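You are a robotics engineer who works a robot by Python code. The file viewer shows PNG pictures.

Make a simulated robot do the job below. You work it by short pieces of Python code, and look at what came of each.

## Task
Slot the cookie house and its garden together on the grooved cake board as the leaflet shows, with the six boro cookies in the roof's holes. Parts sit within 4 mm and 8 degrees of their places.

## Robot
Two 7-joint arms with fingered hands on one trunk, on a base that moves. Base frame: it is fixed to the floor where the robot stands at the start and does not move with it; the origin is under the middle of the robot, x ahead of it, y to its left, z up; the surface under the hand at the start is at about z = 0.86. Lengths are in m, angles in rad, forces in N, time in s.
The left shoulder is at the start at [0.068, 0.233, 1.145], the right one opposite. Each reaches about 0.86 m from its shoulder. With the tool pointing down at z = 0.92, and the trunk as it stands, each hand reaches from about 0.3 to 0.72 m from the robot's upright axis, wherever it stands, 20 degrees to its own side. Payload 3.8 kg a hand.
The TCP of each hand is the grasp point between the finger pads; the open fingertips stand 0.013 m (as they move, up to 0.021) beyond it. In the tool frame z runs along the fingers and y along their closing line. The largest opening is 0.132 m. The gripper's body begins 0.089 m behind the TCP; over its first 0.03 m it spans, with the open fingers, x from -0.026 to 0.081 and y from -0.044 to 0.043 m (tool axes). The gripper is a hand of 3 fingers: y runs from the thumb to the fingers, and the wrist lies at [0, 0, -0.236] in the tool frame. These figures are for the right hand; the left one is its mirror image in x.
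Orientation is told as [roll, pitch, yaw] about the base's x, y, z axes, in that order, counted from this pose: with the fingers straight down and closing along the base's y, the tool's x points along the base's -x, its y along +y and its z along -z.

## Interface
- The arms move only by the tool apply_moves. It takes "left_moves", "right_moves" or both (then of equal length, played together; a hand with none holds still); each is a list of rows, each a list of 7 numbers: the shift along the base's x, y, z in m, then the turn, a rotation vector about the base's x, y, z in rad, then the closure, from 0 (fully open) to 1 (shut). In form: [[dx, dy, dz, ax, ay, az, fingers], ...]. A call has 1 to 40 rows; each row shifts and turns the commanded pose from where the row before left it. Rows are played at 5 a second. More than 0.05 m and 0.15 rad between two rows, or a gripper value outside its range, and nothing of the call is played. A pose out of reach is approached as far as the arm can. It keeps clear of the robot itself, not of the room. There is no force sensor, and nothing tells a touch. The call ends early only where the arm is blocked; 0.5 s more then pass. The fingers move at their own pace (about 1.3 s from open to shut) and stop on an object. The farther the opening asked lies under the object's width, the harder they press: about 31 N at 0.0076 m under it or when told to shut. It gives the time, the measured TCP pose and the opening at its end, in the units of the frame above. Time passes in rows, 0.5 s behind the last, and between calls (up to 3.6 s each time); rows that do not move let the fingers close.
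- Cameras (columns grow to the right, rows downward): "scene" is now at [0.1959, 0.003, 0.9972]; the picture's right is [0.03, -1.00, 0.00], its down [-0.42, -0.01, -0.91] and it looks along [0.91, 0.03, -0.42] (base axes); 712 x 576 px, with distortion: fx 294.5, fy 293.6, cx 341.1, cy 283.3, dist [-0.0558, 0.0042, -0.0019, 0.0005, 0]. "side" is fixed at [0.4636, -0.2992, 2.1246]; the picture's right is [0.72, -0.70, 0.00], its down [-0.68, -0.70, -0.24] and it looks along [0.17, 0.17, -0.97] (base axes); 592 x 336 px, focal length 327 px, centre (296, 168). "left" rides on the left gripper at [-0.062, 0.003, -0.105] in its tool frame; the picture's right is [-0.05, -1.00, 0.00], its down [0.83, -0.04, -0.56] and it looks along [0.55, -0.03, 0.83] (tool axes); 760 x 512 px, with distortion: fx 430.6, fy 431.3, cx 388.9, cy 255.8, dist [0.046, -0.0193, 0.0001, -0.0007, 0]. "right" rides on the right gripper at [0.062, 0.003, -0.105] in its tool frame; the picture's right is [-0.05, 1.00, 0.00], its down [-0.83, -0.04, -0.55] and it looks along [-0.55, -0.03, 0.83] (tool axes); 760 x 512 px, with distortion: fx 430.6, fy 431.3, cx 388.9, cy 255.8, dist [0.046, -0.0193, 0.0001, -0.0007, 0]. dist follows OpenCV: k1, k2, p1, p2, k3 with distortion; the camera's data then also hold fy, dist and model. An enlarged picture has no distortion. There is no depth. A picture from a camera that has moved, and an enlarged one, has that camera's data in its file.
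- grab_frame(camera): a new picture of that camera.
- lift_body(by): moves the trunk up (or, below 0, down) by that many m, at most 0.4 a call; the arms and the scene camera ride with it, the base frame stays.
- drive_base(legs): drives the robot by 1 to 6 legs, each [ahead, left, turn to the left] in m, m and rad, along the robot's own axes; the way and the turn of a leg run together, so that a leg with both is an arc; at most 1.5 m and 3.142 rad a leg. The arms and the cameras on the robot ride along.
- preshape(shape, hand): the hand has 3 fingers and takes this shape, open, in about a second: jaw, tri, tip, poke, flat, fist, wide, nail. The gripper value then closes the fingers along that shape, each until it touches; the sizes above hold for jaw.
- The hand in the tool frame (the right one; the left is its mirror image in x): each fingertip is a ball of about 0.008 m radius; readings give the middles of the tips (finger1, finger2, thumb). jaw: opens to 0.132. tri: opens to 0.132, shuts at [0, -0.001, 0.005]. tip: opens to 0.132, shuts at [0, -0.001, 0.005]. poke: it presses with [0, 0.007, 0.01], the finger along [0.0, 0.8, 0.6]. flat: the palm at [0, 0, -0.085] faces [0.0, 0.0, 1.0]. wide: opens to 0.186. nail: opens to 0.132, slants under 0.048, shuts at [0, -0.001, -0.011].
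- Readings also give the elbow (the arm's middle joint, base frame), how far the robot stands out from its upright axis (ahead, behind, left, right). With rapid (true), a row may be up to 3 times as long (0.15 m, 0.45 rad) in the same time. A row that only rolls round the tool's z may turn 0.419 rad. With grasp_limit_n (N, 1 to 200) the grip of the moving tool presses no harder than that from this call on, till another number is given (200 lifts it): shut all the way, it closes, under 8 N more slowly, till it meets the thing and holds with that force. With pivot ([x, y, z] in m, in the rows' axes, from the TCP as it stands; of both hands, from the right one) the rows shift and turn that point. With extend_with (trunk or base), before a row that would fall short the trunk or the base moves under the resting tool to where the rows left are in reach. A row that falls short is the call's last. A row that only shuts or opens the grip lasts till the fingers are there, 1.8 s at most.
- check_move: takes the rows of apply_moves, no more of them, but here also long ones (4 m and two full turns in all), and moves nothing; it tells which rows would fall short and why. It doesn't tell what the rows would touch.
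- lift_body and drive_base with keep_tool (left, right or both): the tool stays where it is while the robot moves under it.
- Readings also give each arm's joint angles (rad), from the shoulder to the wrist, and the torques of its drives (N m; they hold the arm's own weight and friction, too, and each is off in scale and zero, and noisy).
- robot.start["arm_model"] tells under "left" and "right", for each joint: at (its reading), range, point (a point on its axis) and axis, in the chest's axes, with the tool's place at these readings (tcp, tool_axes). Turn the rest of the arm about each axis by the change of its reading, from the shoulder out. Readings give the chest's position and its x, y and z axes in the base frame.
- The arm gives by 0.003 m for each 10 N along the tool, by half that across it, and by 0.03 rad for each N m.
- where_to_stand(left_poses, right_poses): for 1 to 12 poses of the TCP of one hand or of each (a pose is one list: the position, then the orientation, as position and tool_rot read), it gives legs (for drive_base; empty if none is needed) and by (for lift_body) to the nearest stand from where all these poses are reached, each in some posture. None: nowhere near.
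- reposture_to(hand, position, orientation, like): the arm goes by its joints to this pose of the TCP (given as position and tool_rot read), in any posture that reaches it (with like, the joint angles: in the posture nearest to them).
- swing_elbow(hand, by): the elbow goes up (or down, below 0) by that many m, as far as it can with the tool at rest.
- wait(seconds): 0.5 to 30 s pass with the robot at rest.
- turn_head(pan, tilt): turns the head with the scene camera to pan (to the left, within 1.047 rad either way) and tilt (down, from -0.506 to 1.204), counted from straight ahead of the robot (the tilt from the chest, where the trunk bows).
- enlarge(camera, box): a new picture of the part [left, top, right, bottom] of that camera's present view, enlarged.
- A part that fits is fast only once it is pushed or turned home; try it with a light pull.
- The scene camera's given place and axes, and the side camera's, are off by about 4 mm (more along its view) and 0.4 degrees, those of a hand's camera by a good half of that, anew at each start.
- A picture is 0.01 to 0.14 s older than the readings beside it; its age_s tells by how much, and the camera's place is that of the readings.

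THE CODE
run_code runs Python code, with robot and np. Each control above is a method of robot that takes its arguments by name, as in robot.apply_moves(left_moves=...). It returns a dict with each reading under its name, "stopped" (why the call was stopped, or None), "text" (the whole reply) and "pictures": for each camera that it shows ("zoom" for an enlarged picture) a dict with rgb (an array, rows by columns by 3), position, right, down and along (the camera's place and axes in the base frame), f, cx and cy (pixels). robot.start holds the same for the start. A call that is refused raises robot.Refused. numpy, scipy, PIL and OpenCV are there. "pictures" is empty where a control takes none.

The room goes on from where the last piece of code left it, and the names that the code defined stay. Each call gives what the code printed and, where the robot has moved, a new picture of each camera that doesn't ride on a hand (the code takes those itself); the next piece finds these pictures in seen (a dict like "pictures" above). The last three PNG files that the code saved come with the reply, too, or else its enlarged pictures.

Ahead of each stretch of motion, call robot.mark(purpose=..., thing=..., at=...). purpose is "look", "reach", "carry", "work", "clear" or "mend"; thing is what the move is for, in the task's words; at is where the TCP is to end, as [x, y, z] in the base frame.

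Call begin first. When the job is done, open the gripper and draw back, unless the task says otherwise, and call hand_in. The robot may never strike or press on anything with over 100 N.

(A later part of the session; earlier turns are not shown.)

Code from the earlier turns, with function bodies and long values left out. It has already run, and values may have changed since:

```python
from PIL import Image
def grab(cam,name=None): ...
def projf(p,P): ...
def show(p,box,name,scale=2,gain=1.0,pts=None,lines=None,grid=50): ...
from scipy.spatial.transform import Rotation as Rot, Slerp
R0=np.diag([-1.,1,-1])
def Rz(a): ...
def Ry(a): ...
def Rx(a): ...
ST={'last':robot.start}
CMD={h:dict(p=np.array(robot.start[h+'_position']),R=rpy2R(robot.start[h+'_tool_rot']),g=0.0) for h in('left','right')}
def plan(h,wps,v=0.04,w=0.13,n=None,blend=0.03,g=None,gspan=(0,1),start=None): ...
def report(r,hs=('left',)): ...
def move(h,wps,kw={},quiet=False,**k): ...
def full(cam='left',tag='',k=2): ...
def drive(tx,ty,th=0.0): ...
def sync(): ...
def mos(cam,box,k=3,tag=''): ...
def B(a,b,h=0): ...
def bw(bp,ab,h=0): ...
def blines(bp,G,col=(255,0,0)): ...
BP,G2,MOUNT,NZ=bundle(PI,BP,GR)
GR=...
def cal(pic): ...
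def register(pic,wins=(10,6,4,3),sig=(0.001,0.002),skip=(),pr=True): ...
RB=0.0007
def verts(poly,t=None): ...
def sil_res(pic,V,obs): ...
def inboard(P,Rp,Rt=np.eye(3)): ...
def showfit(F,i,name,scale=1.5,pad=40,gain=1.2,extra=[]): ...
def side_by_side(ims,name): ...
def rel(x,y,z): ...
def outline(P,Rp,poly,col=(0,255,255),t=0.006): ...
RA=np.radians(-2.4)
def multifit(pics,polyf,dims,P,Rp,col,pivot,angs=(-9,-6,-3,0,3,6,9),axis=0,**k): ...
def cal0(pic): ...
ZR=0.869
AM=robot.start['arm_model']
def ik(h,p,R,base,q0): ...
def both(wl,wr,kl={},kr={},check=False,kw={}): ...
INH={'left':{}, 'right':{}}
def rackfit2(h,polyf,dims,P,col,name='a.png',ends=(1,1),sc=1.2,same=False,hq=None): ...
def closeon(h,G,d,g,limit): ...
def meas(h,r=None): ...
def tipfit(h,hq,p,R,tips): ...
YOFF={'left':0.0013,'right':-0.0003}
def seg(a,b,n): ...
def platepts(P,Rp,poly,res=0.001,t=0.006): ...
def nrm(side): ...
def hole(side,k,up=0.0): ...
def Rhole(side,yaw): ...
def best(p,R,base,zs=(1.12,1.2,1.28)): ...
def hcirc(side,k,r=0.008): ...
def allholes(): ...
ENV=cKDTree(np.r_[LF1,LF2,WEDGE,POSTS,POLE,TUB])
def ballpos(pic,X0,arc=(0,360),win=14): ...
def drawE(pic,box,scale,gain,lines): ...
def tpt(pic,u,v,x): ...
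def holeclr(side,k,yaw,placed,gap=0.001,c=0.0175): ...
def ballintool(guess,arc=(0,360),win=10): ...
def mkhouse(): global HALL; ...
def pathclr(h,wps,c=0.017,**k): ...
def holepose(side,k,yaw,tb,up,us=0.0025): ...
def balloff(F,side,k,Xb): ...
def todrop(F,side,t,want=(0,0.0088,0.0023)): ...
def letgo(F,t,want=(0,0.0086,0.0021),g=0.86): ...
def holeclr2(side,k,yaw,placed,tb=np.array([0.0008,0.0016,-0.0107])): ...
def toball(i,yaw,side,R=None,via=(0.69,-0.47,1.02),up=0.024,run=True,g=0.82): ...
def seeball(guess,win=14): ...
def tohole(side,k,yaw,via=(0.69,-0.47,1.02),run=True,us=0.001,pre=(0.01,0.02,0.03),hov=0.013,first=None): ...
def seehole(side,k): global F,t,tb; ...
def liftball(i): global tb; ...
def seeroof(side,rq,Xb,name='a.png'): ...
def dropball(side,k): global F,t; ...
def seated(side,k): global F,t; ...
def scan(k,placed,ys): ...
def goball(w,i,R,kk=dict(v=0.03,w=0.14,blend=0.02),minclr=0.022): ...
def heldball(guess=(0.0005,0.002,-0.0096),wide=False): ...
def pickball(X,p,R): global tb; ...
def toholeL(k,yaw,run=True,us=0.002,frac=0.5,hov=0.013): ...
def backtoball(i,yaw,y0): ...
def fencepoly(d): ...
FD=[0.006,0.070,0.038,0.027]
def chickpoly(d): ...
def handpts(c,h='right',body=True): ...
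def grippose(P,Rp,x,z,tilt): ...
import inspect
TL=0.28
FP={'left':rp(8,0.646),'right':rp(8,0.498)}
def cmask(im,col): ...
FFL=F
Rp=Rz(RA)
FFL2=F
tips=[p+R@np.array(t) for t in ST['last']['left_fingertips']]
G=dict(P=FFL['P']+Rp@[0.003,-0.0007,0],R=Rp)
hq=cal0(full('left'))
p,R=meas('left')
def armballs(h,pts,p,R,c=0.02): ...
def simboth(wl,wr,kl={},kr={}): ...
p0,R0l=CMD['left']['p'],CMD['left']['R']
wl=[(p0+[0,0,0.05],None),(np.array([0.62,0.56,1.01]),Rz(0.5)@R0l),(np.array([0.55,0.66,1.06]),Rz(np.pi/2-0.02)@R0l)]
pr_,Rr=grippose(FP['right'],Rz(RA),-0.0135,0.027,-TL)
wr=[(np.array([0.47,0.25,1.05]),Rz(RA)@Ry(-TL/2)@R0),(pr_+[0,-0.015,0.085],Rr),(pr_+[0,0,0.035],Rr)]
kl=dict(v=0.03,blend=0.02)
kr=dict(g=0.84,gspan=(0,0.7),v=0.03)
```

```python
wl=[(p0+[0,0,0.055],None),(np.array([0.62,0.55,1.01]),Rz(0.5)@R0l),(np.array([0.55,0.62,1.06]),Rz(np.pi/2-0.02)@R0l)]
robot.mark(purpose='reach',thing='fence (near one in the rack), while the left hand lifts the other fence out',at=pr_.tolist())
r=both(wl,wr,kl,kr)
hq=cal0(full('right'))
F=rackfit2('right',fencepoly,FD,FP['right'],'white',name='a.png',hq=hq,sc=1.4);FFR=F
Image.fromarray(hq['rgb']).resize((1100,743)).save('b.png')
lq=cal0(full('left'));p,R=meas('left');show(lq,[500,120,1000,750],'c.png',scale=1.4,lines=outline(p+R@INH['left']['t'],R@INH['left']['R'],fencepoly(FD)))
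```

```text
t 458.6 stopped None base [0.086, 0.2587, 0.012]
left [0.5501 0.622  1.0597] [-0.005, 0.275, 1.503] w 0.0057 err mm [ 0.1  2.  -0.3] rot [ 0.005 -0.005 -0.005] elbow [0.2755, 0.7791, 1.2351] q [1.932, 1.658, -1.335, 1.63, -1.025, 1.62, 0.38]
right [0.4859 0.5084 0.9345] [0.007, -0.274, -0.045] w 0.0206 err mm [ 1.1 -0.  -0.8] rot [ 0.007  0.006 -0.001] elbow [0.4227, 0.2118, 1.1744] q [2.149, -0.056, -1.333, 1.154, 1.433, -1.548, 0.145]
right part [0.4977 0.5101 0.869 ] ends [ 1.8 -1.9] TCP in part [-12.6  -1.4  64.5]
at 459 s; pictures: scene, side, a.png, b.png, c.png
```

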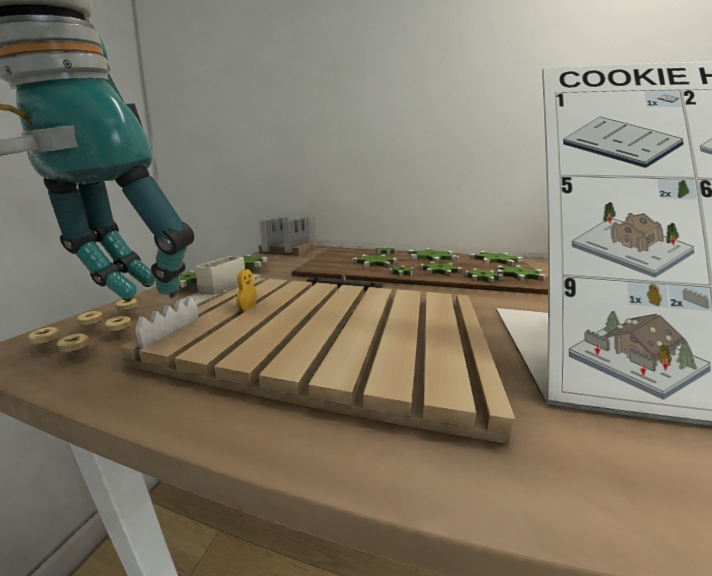

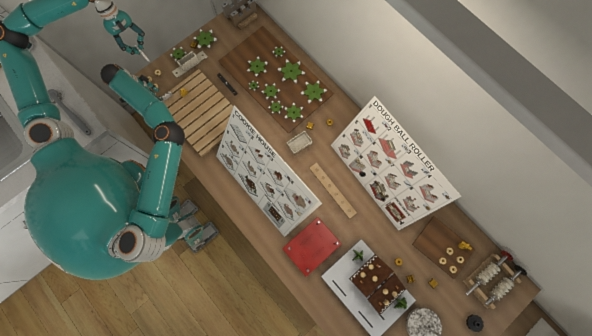

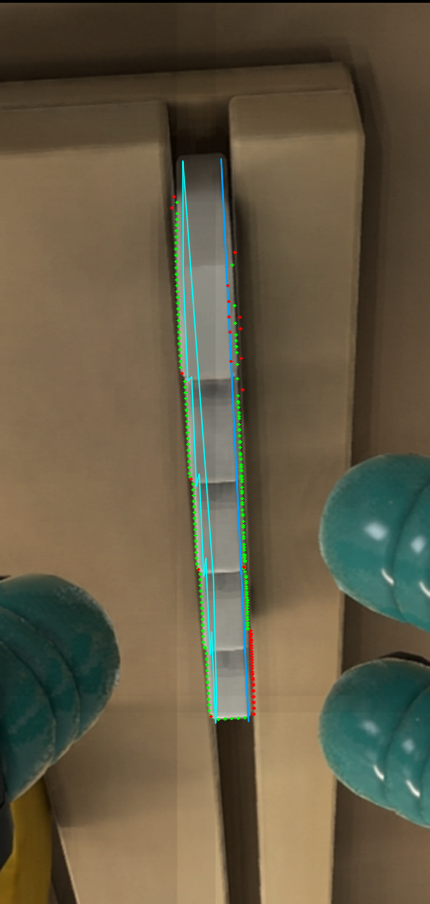

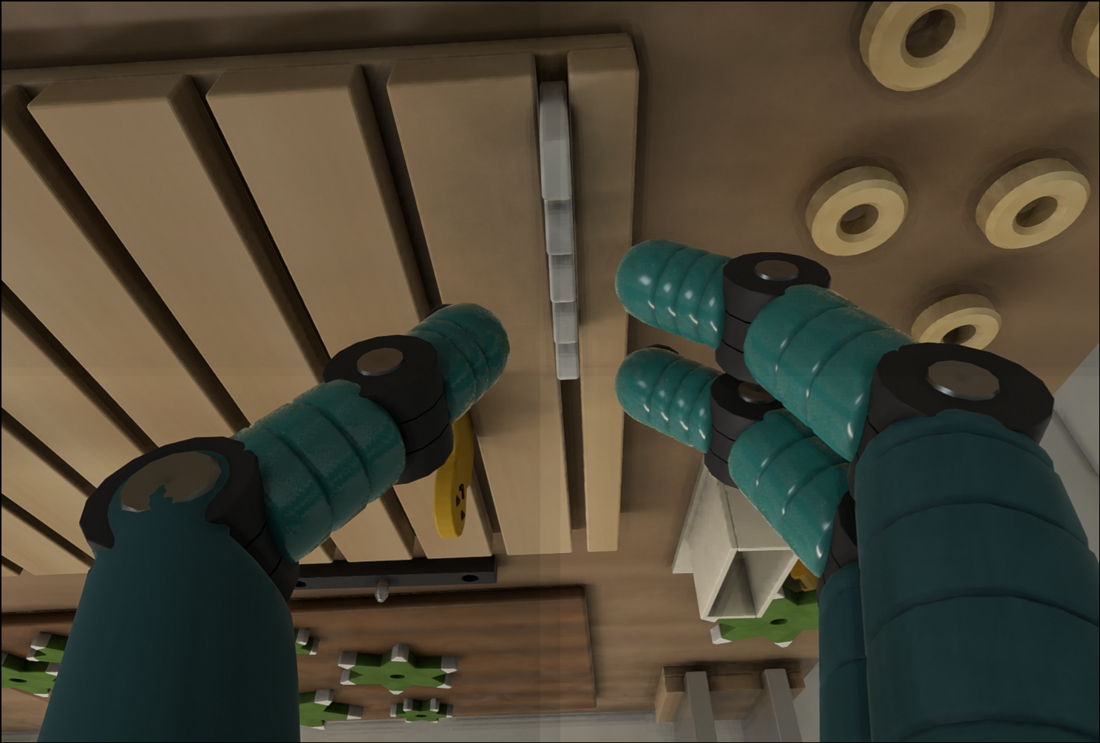

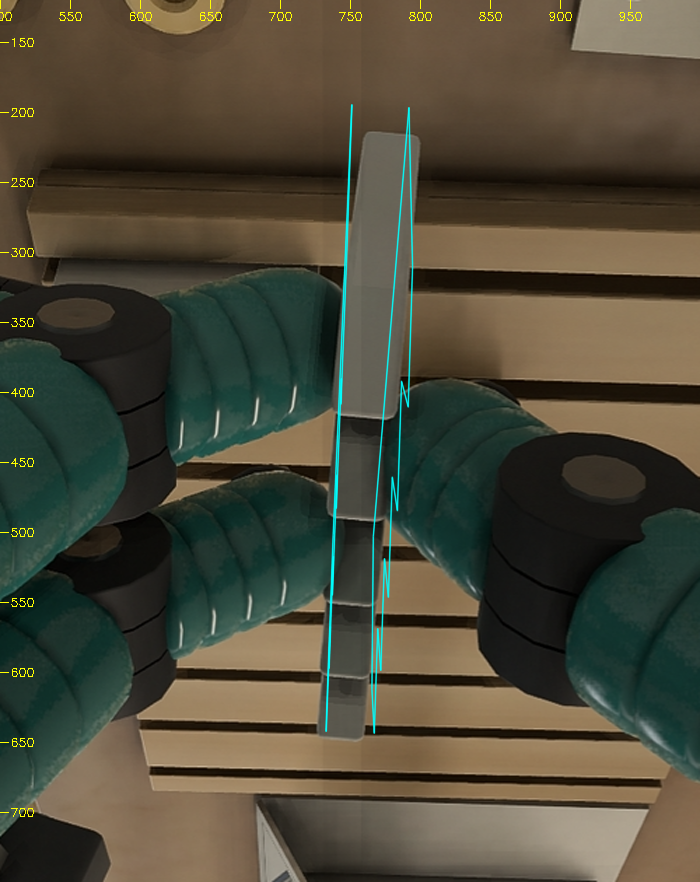

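```python
p,R=meas('right');FFR['P']=FFR['P']+Rp@[-0.0005,0,0]
tgt=np.array([-0.0135-0.00124,YOFF['right'],0.027+0.0043]);d=Rp@(tgt-Rp.T@(p-FFR['P']));d[2]-=0.0003;print(d)
r=move('right',[(CMD['right']['p']+d,None)],v=0.015,g=0.88)
hq=cal0(full('right'));p,R=meas('right');tips=[p+R@np.array(t) for t in ST['last']['right_fingertips']]
show(hq,[560,170,960,700],'a.png',scale=2.2,gain=1.4,lines=outline(FFR['P'],Rp,fencepoly(FD)),pts=tips,grid=50)
print([(Rp.T@(t-FFR['P'])*1000).round(1) for t in tips])
s=mos('scene',[115,270,215,360],6);sq=cal(s);show(sq,[0,0,sq['rgb'].shape[1],sq['rgb'].shape[0]],'c.png',scale=1,lines=outline(FFR['P'],Rp,fencepoly(FD)),pts=tips,grid=0)
```

```text
[-0.0026  0.0013 -0.0335]
t 460.0 stopped None base [0.086, 0.2587, 0.012]
right [0.4832 0.5089 0.9018] [0.007, -0.274, -0.045] w 0.016 err mm [ 1.  -0.8 -0. ] rot [ 0.007  0.006 -0.001] elbow [0.4225, 0.2106, 1.1616] q [2.114, -0.073, -1.395, 1.162, 1.415, -1.491, 0.175]
[array([-25.5,  14.5,  23. ]), array([-2.1, 14.2, 30.8]), array([-13.8, -17.4,  28.1])]
at 460 s; pictures: scene, side, a.png, c.png
```

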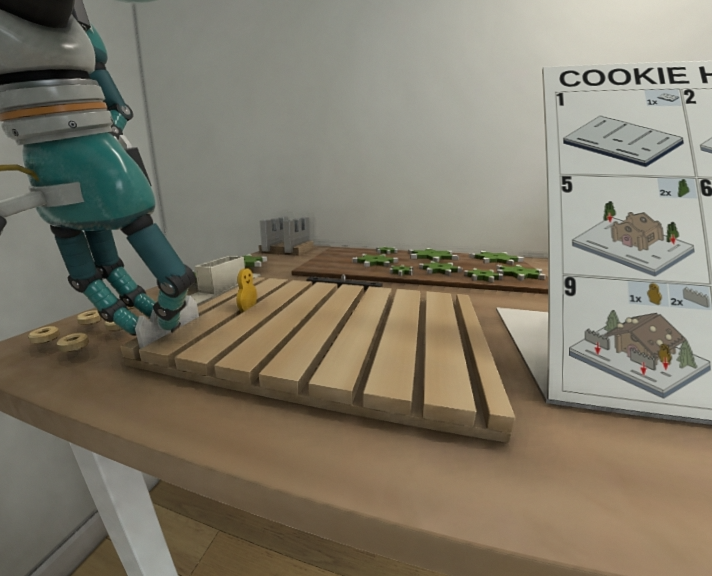

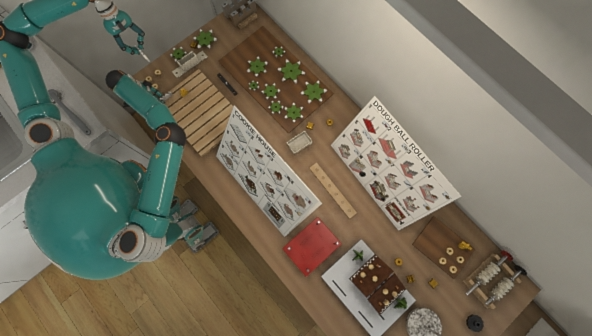

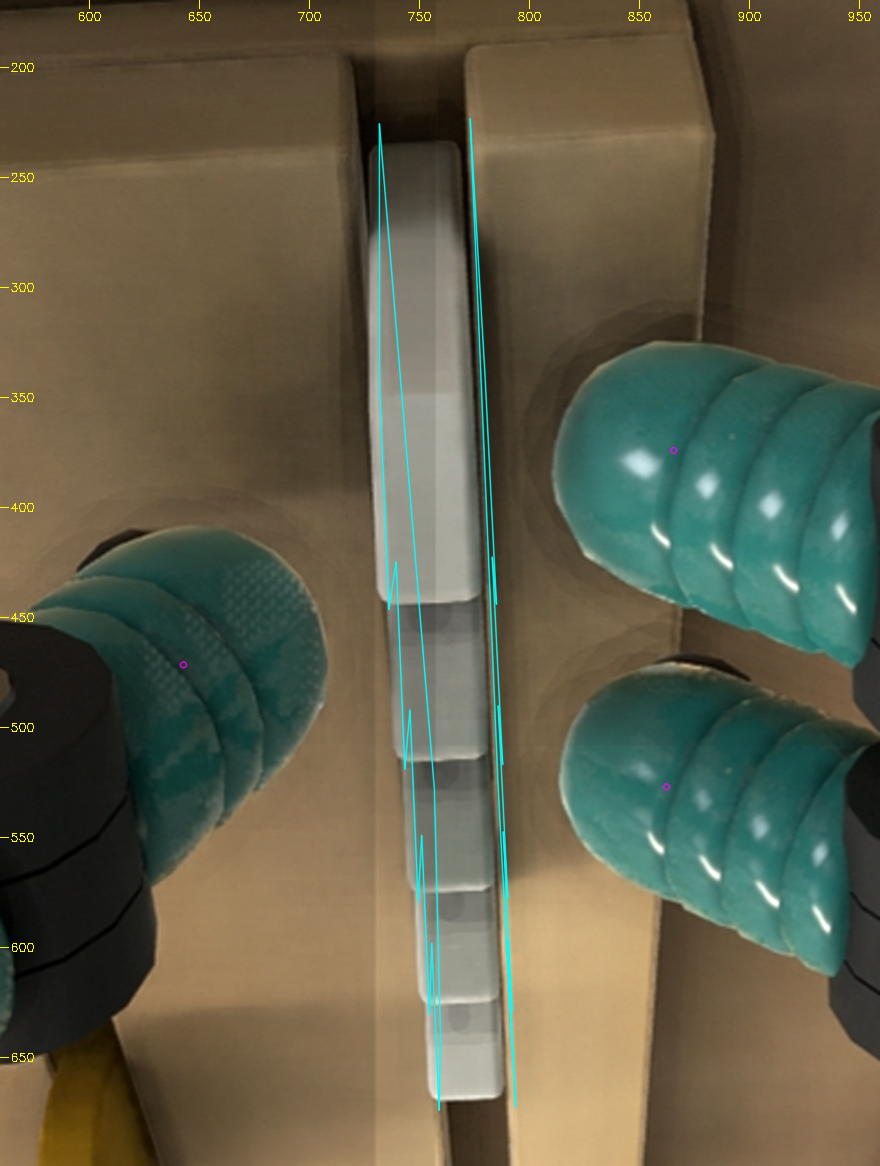

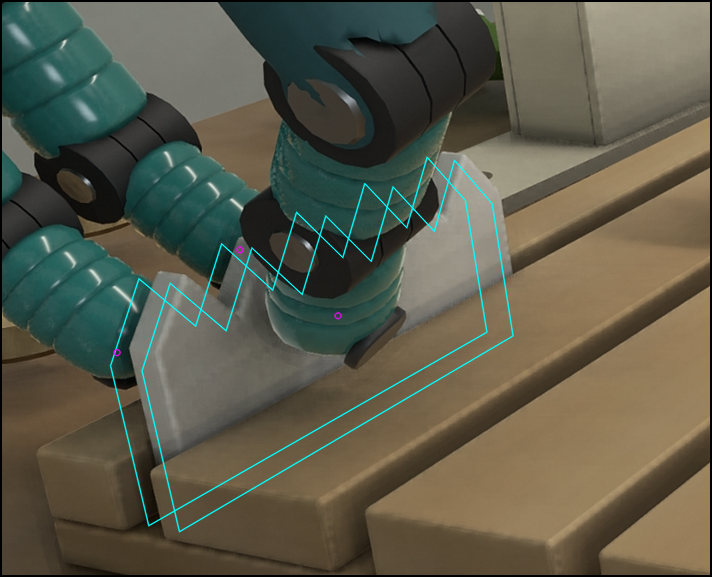

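```python
G=dict(P=FFR['P']+Rp@[0.0006,-0.0006,0],R=Rp)
r=closeon('right',G,Rp@np.array([0.001,0,-0.001]),0.98,14)
hq=cal0(full('right'));p,R=meas('right')
show(hq,[560,170,960,700],'a.png',scale=2.0,gain=1.4,lines=outline(G['P'],Rp,fencepoly(FD)),grid=50);print(INH['right'])
p0,R0r=CMD['right']['p'],CMD['right']['R']
RRc=Rz(np.pi/2-0.015)@R0r
wr=[(p0+[0,0,0.055],None),(np.array([0.478,0.40,1.02]),Rz(0.5)@R0r),(rel(0.385,-0.11,1.06),RRc)]
wl=[(rel(0.385,0.13,1.06),None)]
kl=dict(v=0.014);kr=dict(v=0.035,blend=0.02)
simboth(wl,wr,kl,kr);r=both(wl,wr,kl,kr,check=True)
```

```text
t 461.5 stopped None base [0.086, 0.2587, 0.012]
right [0.4837 0.509  0.9003] [0.007, -0.274, -0.045] w 0.0058 err mm [ 0.5 -0.6 -0.5] rot [ 0.007  0.006 -0.001] elbow [0.4222, 0.2147, 1.1615] q [2.112, -0.075, -1.396, 1.159, 1.414, -1.489, 0.171]
[[0.0119, 0.0091, 0.0039], [-0.0117, 0.0085, 0.0043], [0.0003, -0.0101, 0.0035]]
{'t': array([-0.005 ,  0.0009,  0.034 ]), 'R': array([[-0.9624,  0.0009, -0.2715],
       [-0.0009,  1.    ,  0.0065],
       [ 0.2715,  0.0065, -0.9624]])}
20 arm-arm [ 71  53  48  53  62  74  90 110 130 151 171 190 206 222 231 226 213 200 191 188] margins {'left': np.float64(0.37996197279516664), 'right': np.float64(0.33092007246314536)} env {'left': np.float64(0.2265768461749426), 'right': np.float64(0.07409956850290247)} elbows [array([0.35, 0.73, 1.24]), array([ 0.4 , -0.18,  1.18])]
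20 every row is in reach
left fingertips at the last pose, as now bent (base frame): [[0.462, 0.406, 1.053], [0.46, 0.383, 1.06], [0.478, 0.393, 1.058]]
right fingertips at the last pose, as now bent (base frame): [[0.463, 0.144, 1.053], [0.465, 0.167, 1.058], [0.483, 0.154, 1.057]]
at 461 s; pictures: scene, side, a.png
```

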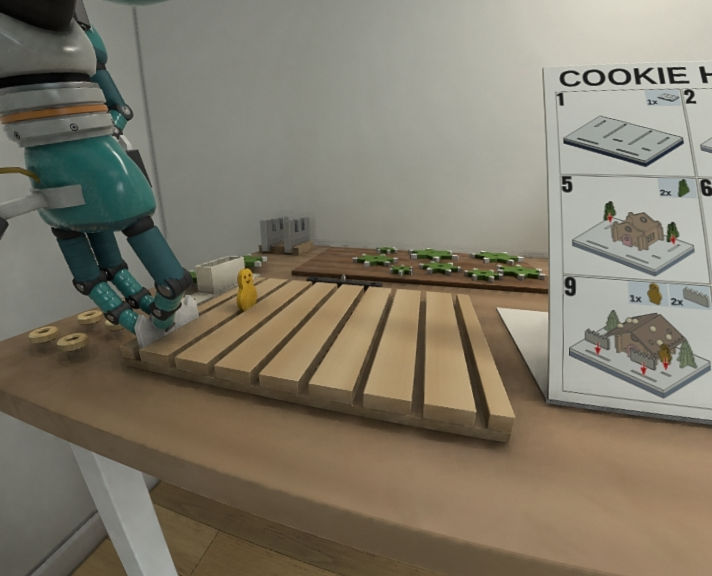

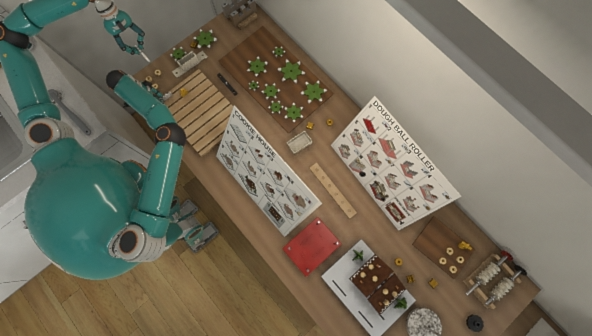

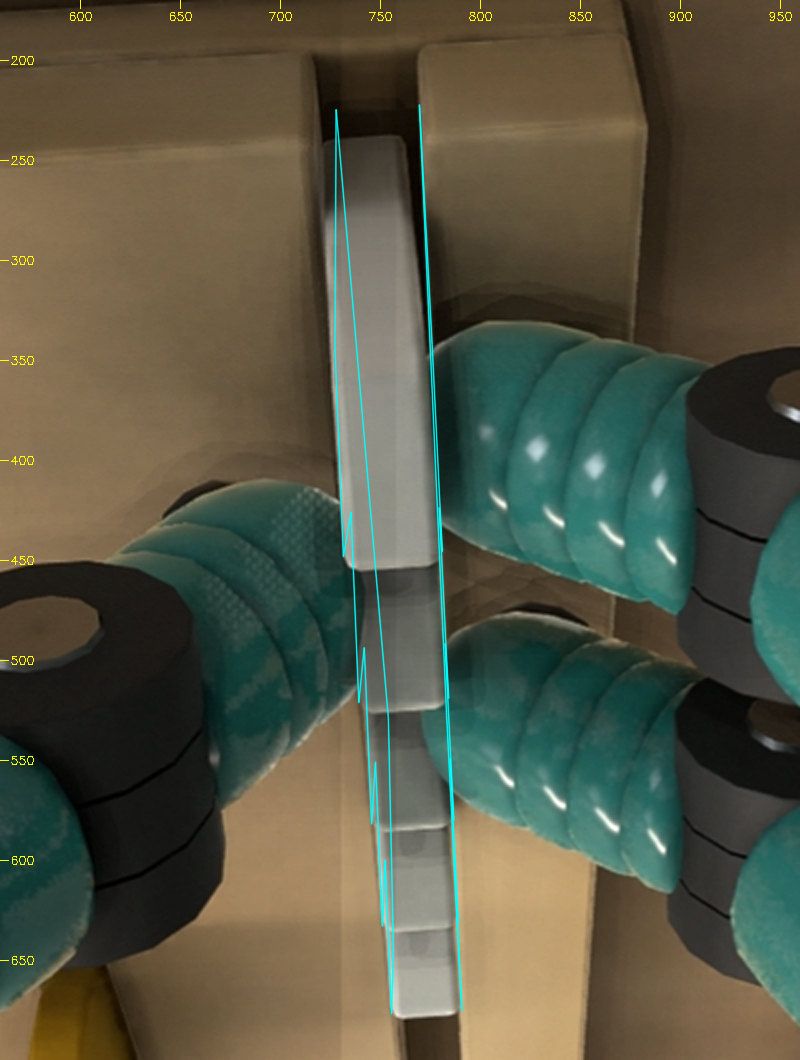

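```python
robot.mark(purpose='carry',thing='the two fences',at=B(-0.078,-0.083,0.022).tolist())
a,ea=plan('left',wl,v=0.018);b,eb=plan('right',wr,**kr);n=len(b);print(len(a),n)
a=[[0]*6+[ea['g']]]*(n-len(a))+a
r=robot.apply_moves(left_moves=a,right_moves=b);CMD['left']=ea;CMD['right']=eb;ST['last']=r;report(r,('left','right'))
if not r['stopped'] and r['right_width']>0.004 and r['left_width']>0.004:
    r=drive(0.03,-0.579,0.0);sync()
ims=[]
for h in('left','right'):
    q=cal0(full(h));p,R=meas(h);ims.append(show(q,[500,120,1000,750],None,scale=1.2,lines=outline(p+R@INH[h]['t'],R@INH[h]['R'],fencepoly(FD))))
side_by_side(ims,'a.png')
```

```text
16 16
t 465.2 stopped None base [0.086, 0.2587, 0.012]
left [0.4684 0.3943 1.0599] [-0.003, 0.275, 1.503] w 0.006 err mm [-1.   1.  -0.1] rot [ 0.005 -0.003 -0.005] elbow [0.3433, 0.7251, 1.2605] q [2.155, 1.396, -1.346, 2.128, -1.012, 1.363, 1.133]
right [0.4722 0.1534 1.0607] [0.005, -0.277, 1.511] w 0.003 err mm [-0.1  0.1  0.7] rot [-0.003  0.005 -0.002] elbow [0.4003, -0.184, 1.189] q [1.777, 1.21, -0.827, 2.128, 1.96, -1.599, -1.663]
at 465 s; pictures: scene, side, a.png
```

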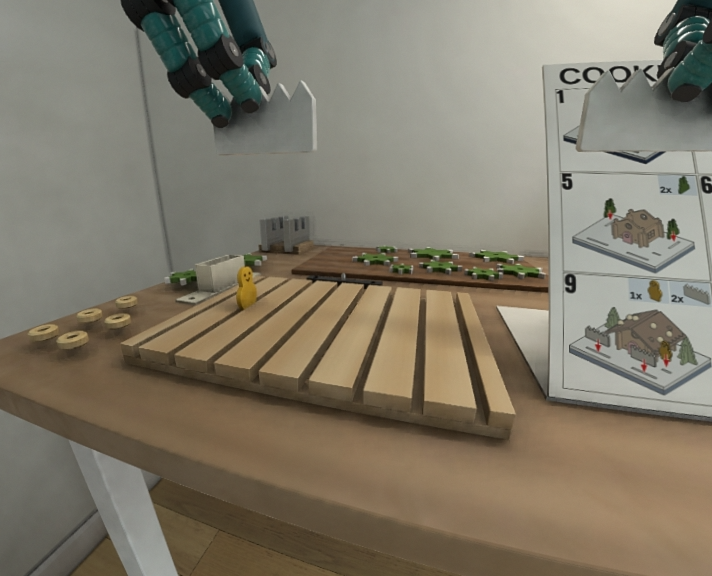

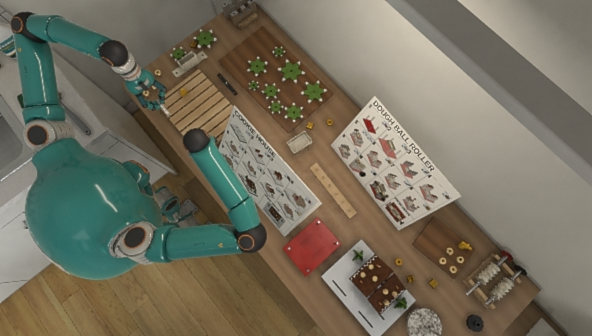

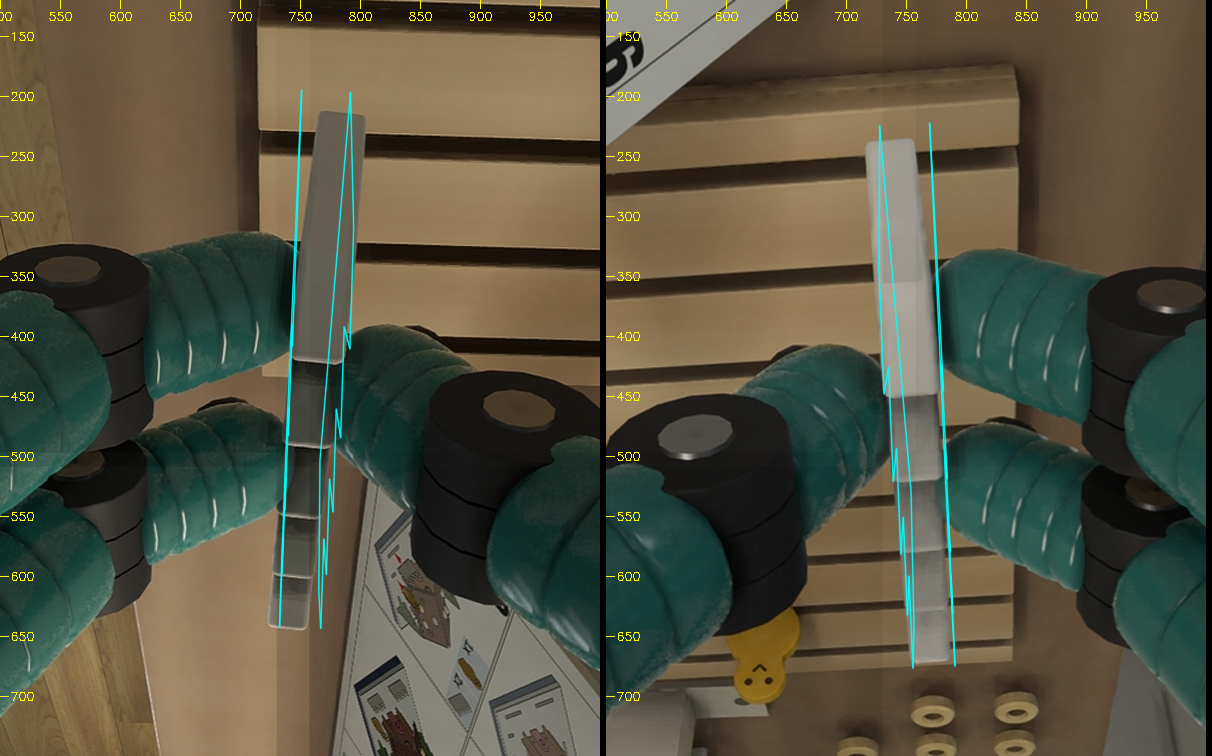

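```python
print(ST['last']['right_fingertips'],ST['last']['left_fingertips'])
for i in range(3):
    g_=robot.grab_frame(camera='right');print({k:g_[k] for k in g_ if 'width' in k or 'tips' in k or k=='time_s'})
s1=cal(mos('scene',[170,50,330,170],5));s2=cal(mos('scene',[570,40,704,170],5));ims=[]
for h,q in(('left',s1),('right',s2)):
    p,R=meas(h);ims.append(show(q,[0,0,q['rgb'].shape[1],q['rgb'].shape[0]],None,scale=0.8,lines=outline(p+R@INH[h]['t'],R@INH[h]['R'],fencepoly(FD)),grid=0))
side_by_side(ims,'a.png')
q=cal0(full('right'));show(q,[560,170,960,700],'b.png',scale=2.0,gain=1.4,grid=50)
```

```text
[[0.0122, 0.0091, 0.0055], [-0.0117, 0.0085, 0.0043], [-0.0005, -0.0111, 0.0038]] [[-0.0112, 0.0078, 0.0041], [0.0115, 0.0085, 0.0037], [0.0001, -0.0103, 0.0035]]
{}
{}
{}
at 465 s; pictures: a.png, b.png
```

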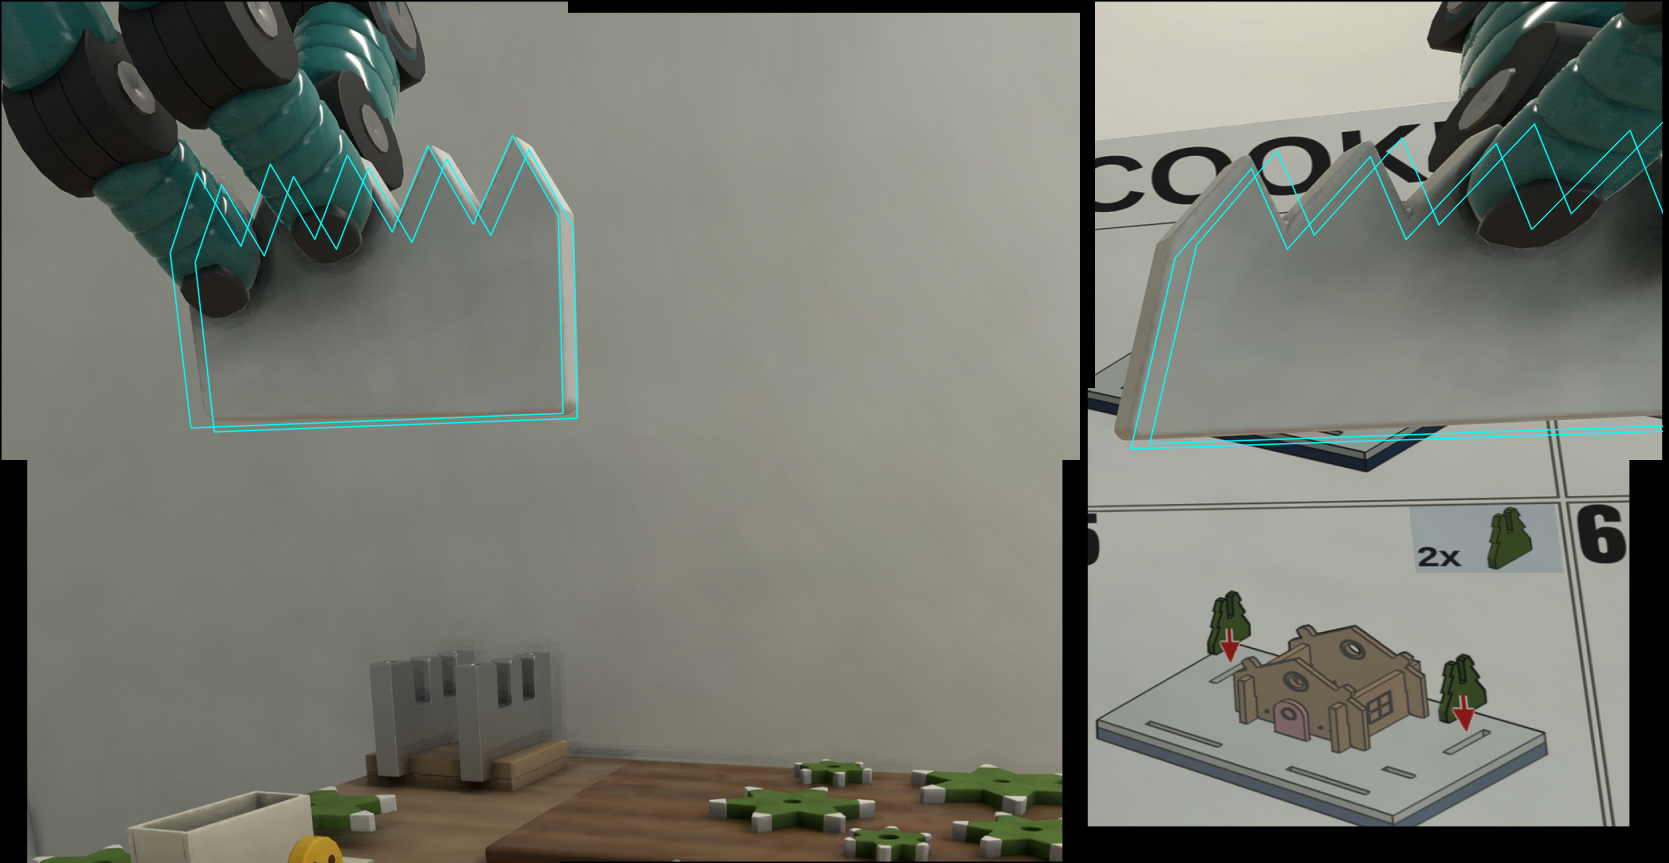

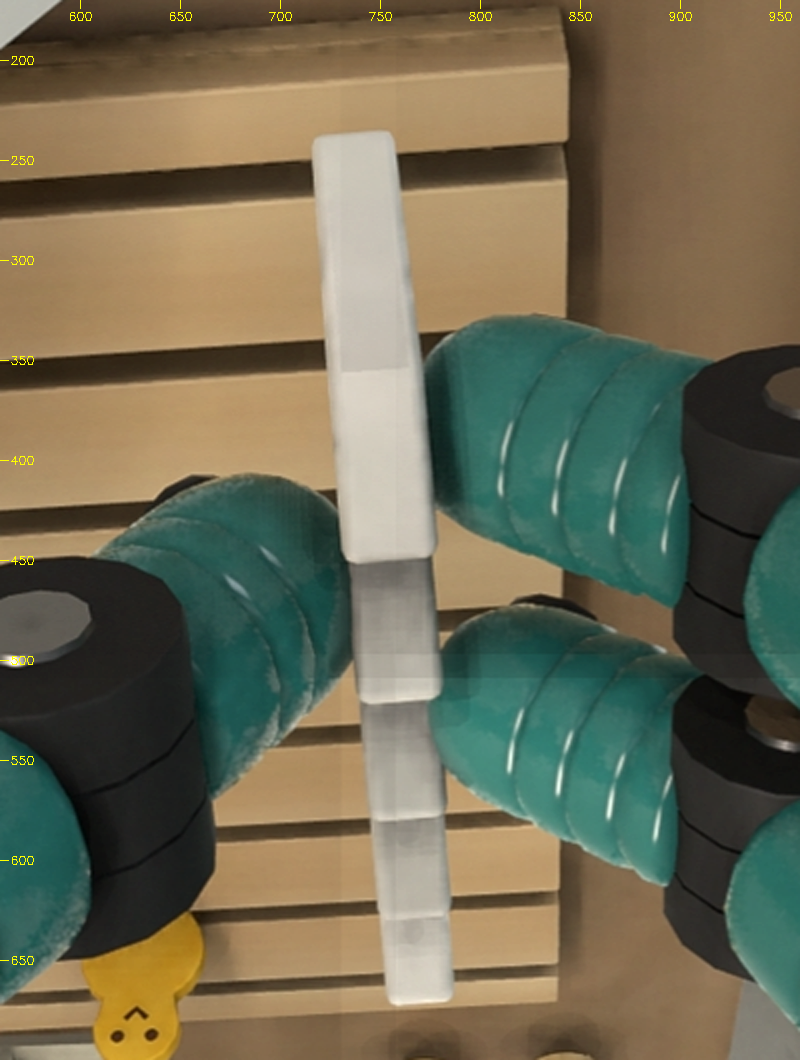

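```python
r=drive(0.03,-0.579,0.0);sync()
print(r['right_fingertips'],r['left_fingertips'])
c=grab('scene');c['cam']='scene';uv=projf(cal(c),np.r_[bw(BP,np.array([(-.1,-.14),(-.1,.14),(.1,.14),(.1,-.14)])),bw(BP,np.array([(0,0.0)]),0.13)]);print(uv.round())
sq=register(mos('scene',[*np.maximum(uv.min(0)-8,0),*np.minimum(uv.max(0)+8,[704,568])],4),sig=(0.002,0.002))
show(sq,[0,0,sq['rgb'].shape[1],sq['rgb'].shape[0]],'a.png',scale=0.9,lines=blines(BP,GR),grid=0)
```

```text
t 473.3 stopped None base [0.0293, -0.5719, 0.006]
left [ 0.4148 -0.4403  1.0589] [-0.003, 0.275, 1.495] w 0.0055 err mm [ 1.3 -0.7 -1.1] rot [ 0.005 -0.003 -0.007] elbow [0.291, -0.1102, 1.2626] q [2.155, 1.398, -1.346, 2.129, -1.012, 1.363, 1.134]
right [ 0.4157 -0.6846  1.0602] [0.008, -0.276, 1.501] w 0.0031 err mm [ 0.7 -5.   0.2] rot [-0.003  0.008 -0.005] elbow [0.3381, -1.0214, 1.1875] q [1.777, 1.21, -0.827, 2.128, 1.96, -1.599, -1.663]
[[0.0122, 0.0091, 0.0055], [-0.0117, 0.0085, 0.0043], [-0.0005, -0.0111, 0.0038]] [[-0.0112, 0.0078, 0.0041], [0.0115, 0.0085, 0.0037], [0.0001, -0.0103, 0.0035]]
[[629. 367.]
 [278. 324.]
 [339. 272.]
 [539. 287.]
 [443. 181.]]
reg scene [ 0.4 -0.1  0.1 -0.1 -0.   0.3] 243 0.06
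at 473 s; pictures: scene, side, a.png
```

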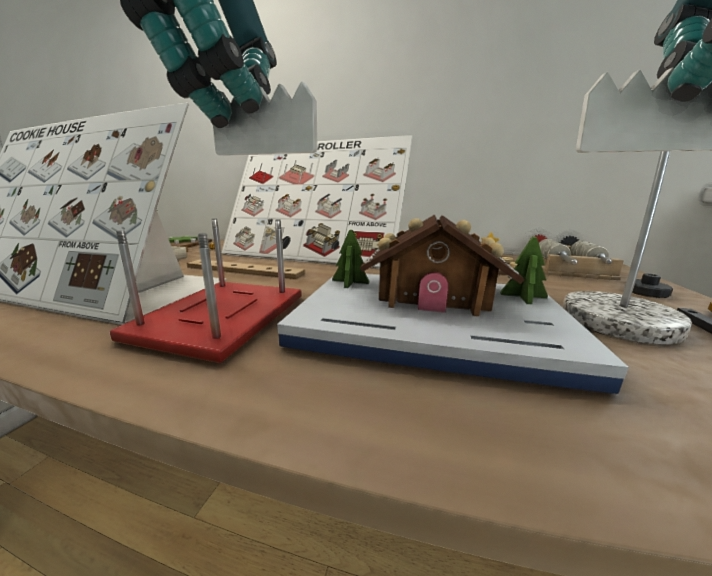

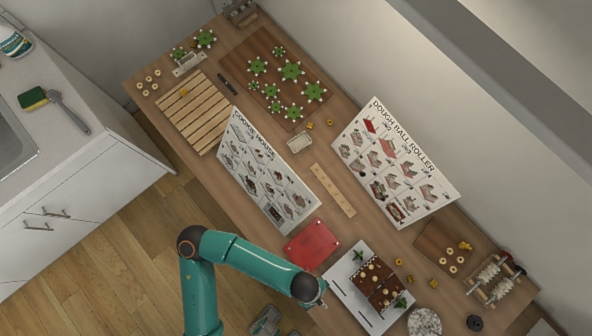

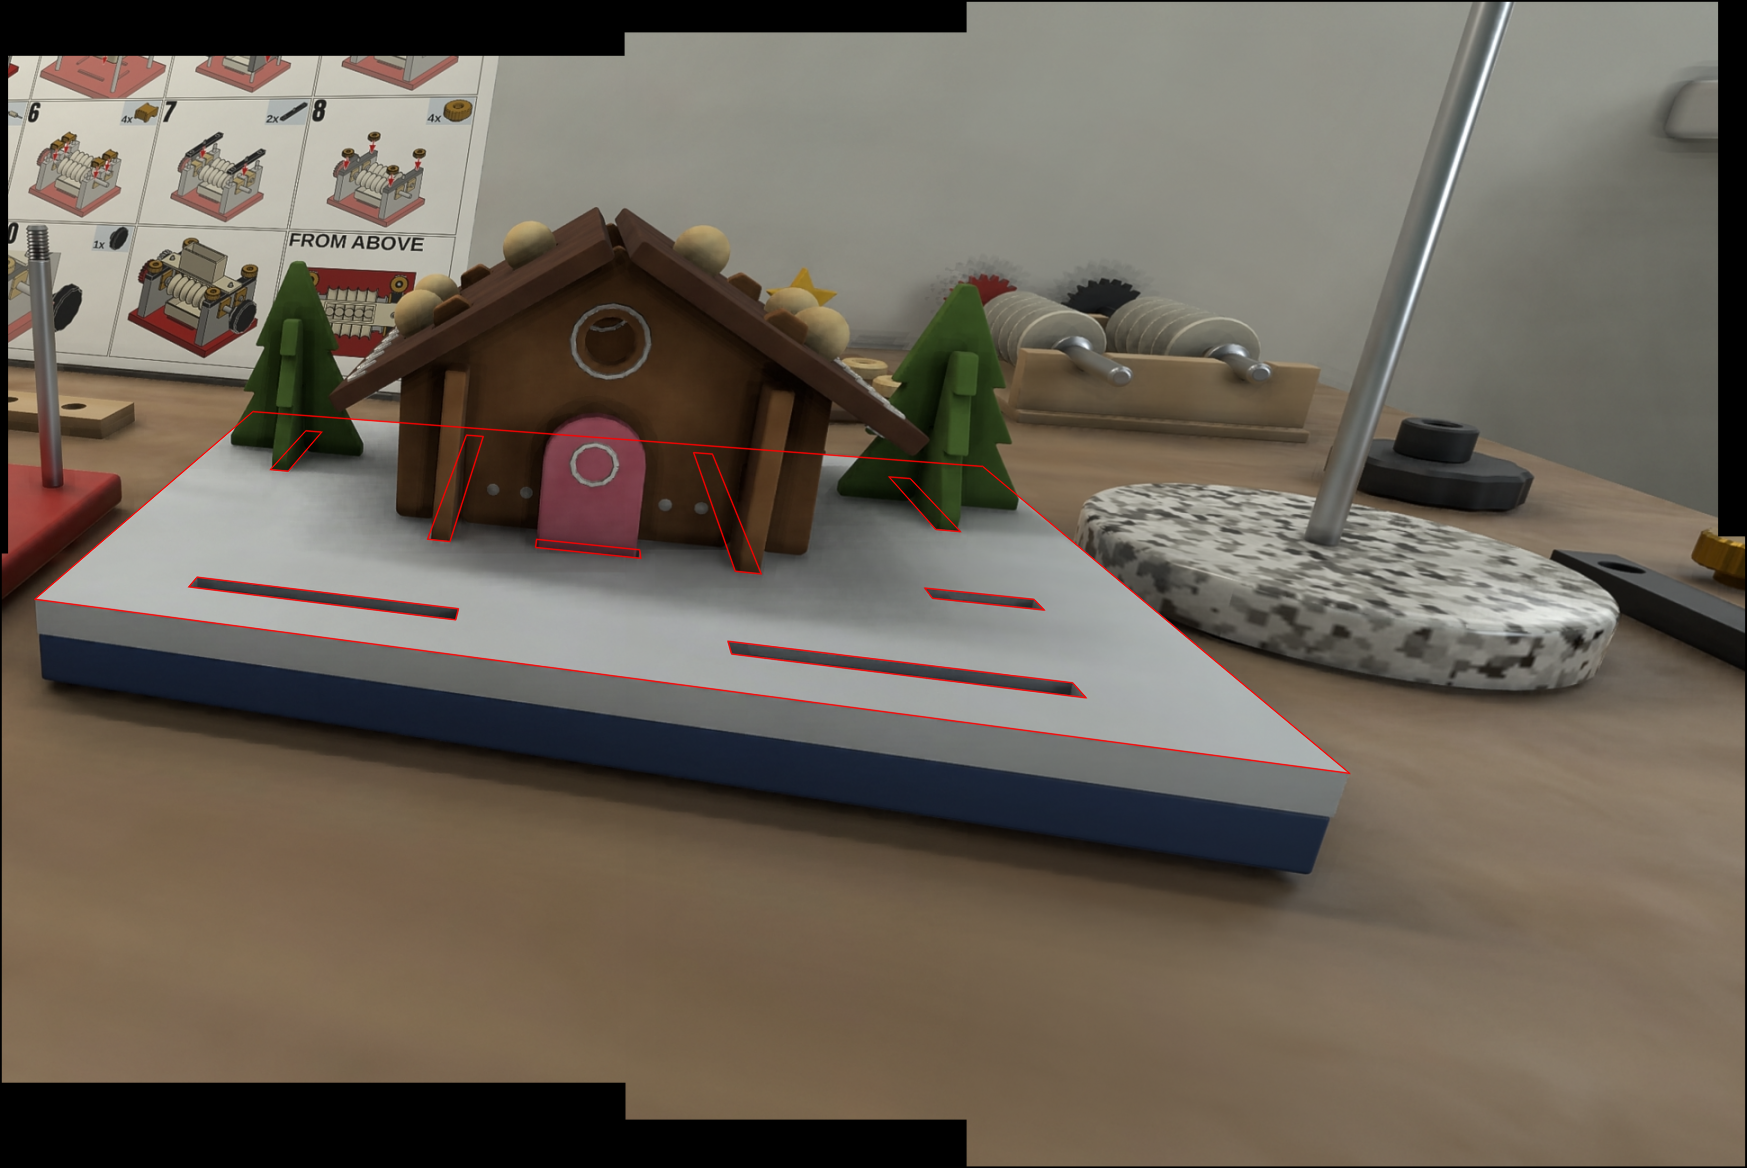

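```python
s1=cal(mos('scene',[170,50,330,170],5));s2=cal(mos('scene',[570,40,704,170],5));ims=[];FH={}
for h,s in(('left',s1),('right',s2)):
    p,R=meas(h);hq=cal(full(h));P=p+R@INH[h]['t'];Rq=R@INH[h]['R']
    F=multifit([hq,s],fencepoly,FD,P,Rq,'white',p+R@[0,0,0.004],(-6,-3,0,3,6),0,wins=(14,10,7,5,3),sig=(0.002,0.03));FH[h]=F
    print(h,'change',(Rq.T@(F['P']-P)*1000).round(1),np.degrees(Rot.from_matrix(Rq.T@F['R']).as_rotvec()).round(1),'in board',inboard(F['P'],F['R'],Rz(np.pi/2)))
    ims+=[showfit(F,0,None,1.3),showfit(F,1,None,0.9)]
side_by_side(ims,'a.png')
```

```text
start -6 fit n [265, 195] med [1.07, 0.86] sd [0.03 0.03 0.02 0.78 1.2  0.57]
left change [-0.9  1.1  1.7] [-1.9 -1.4 -1. ] in board (array([-151.32,  113.14,  141.48]), array([ 1.49, -1.92, -1.86]))
start 6 fit n [235, 130] med [0.28, 0.52] sd [0.02 0.02 0.01 0.66 0.85 0.38]
right change [-0.9 -2.6  0.1] [-2.9  1.4 -1.2] in board (array([-133.  ,  -99.67,  141.46]), array([-1.47, -2.89, -1.93]))
at 473 s; pictures: a.png
```

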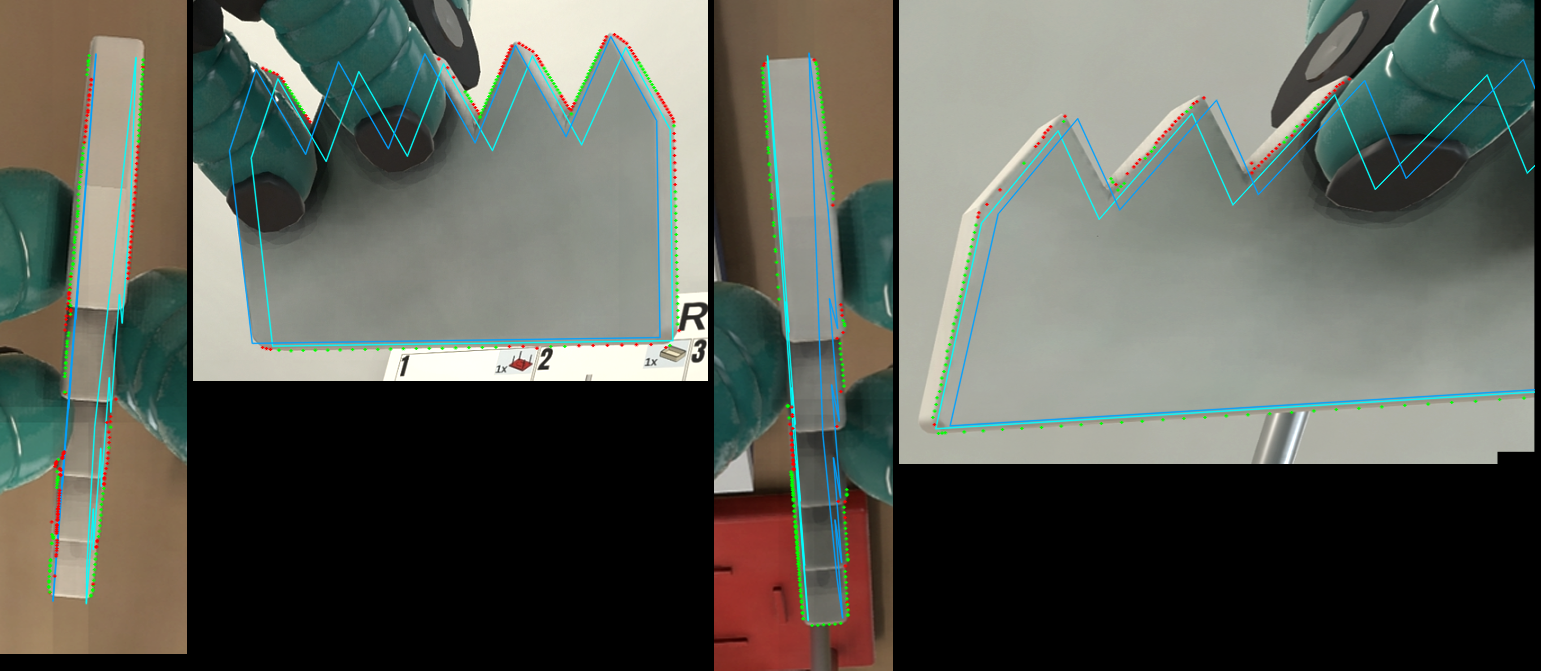

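```python
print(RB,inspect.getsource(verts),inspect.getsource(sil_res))
q=FH['left']['pics'][1];show(q,[150,100,620,460],'a.png',scale=3,gain=1.2,grid=50)
q=FH['right']['pics'][1];show(q,[0,60,620,470],'b.png',scale=2.3,gain=1.2,grid=50)
```

```text
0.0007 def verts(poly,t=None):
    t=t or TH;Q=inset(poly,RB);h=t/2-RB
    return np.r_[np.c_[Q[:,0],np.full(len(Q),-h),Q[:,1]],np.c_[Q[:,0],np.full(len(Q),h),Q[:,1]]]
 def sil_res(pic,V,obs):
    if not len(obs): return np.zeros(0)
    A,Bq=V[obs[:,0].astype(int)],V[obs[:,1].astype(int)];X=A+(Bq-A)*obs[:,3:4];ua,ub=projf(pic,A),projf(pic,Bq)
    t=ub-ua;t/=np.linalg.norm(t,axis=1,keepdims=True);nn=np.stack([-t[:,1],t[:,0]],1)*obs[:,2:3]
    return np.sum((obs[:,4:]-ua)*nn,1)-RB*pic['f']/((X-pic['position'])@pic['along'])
at 473 s; pictures: a.png, b.png
```

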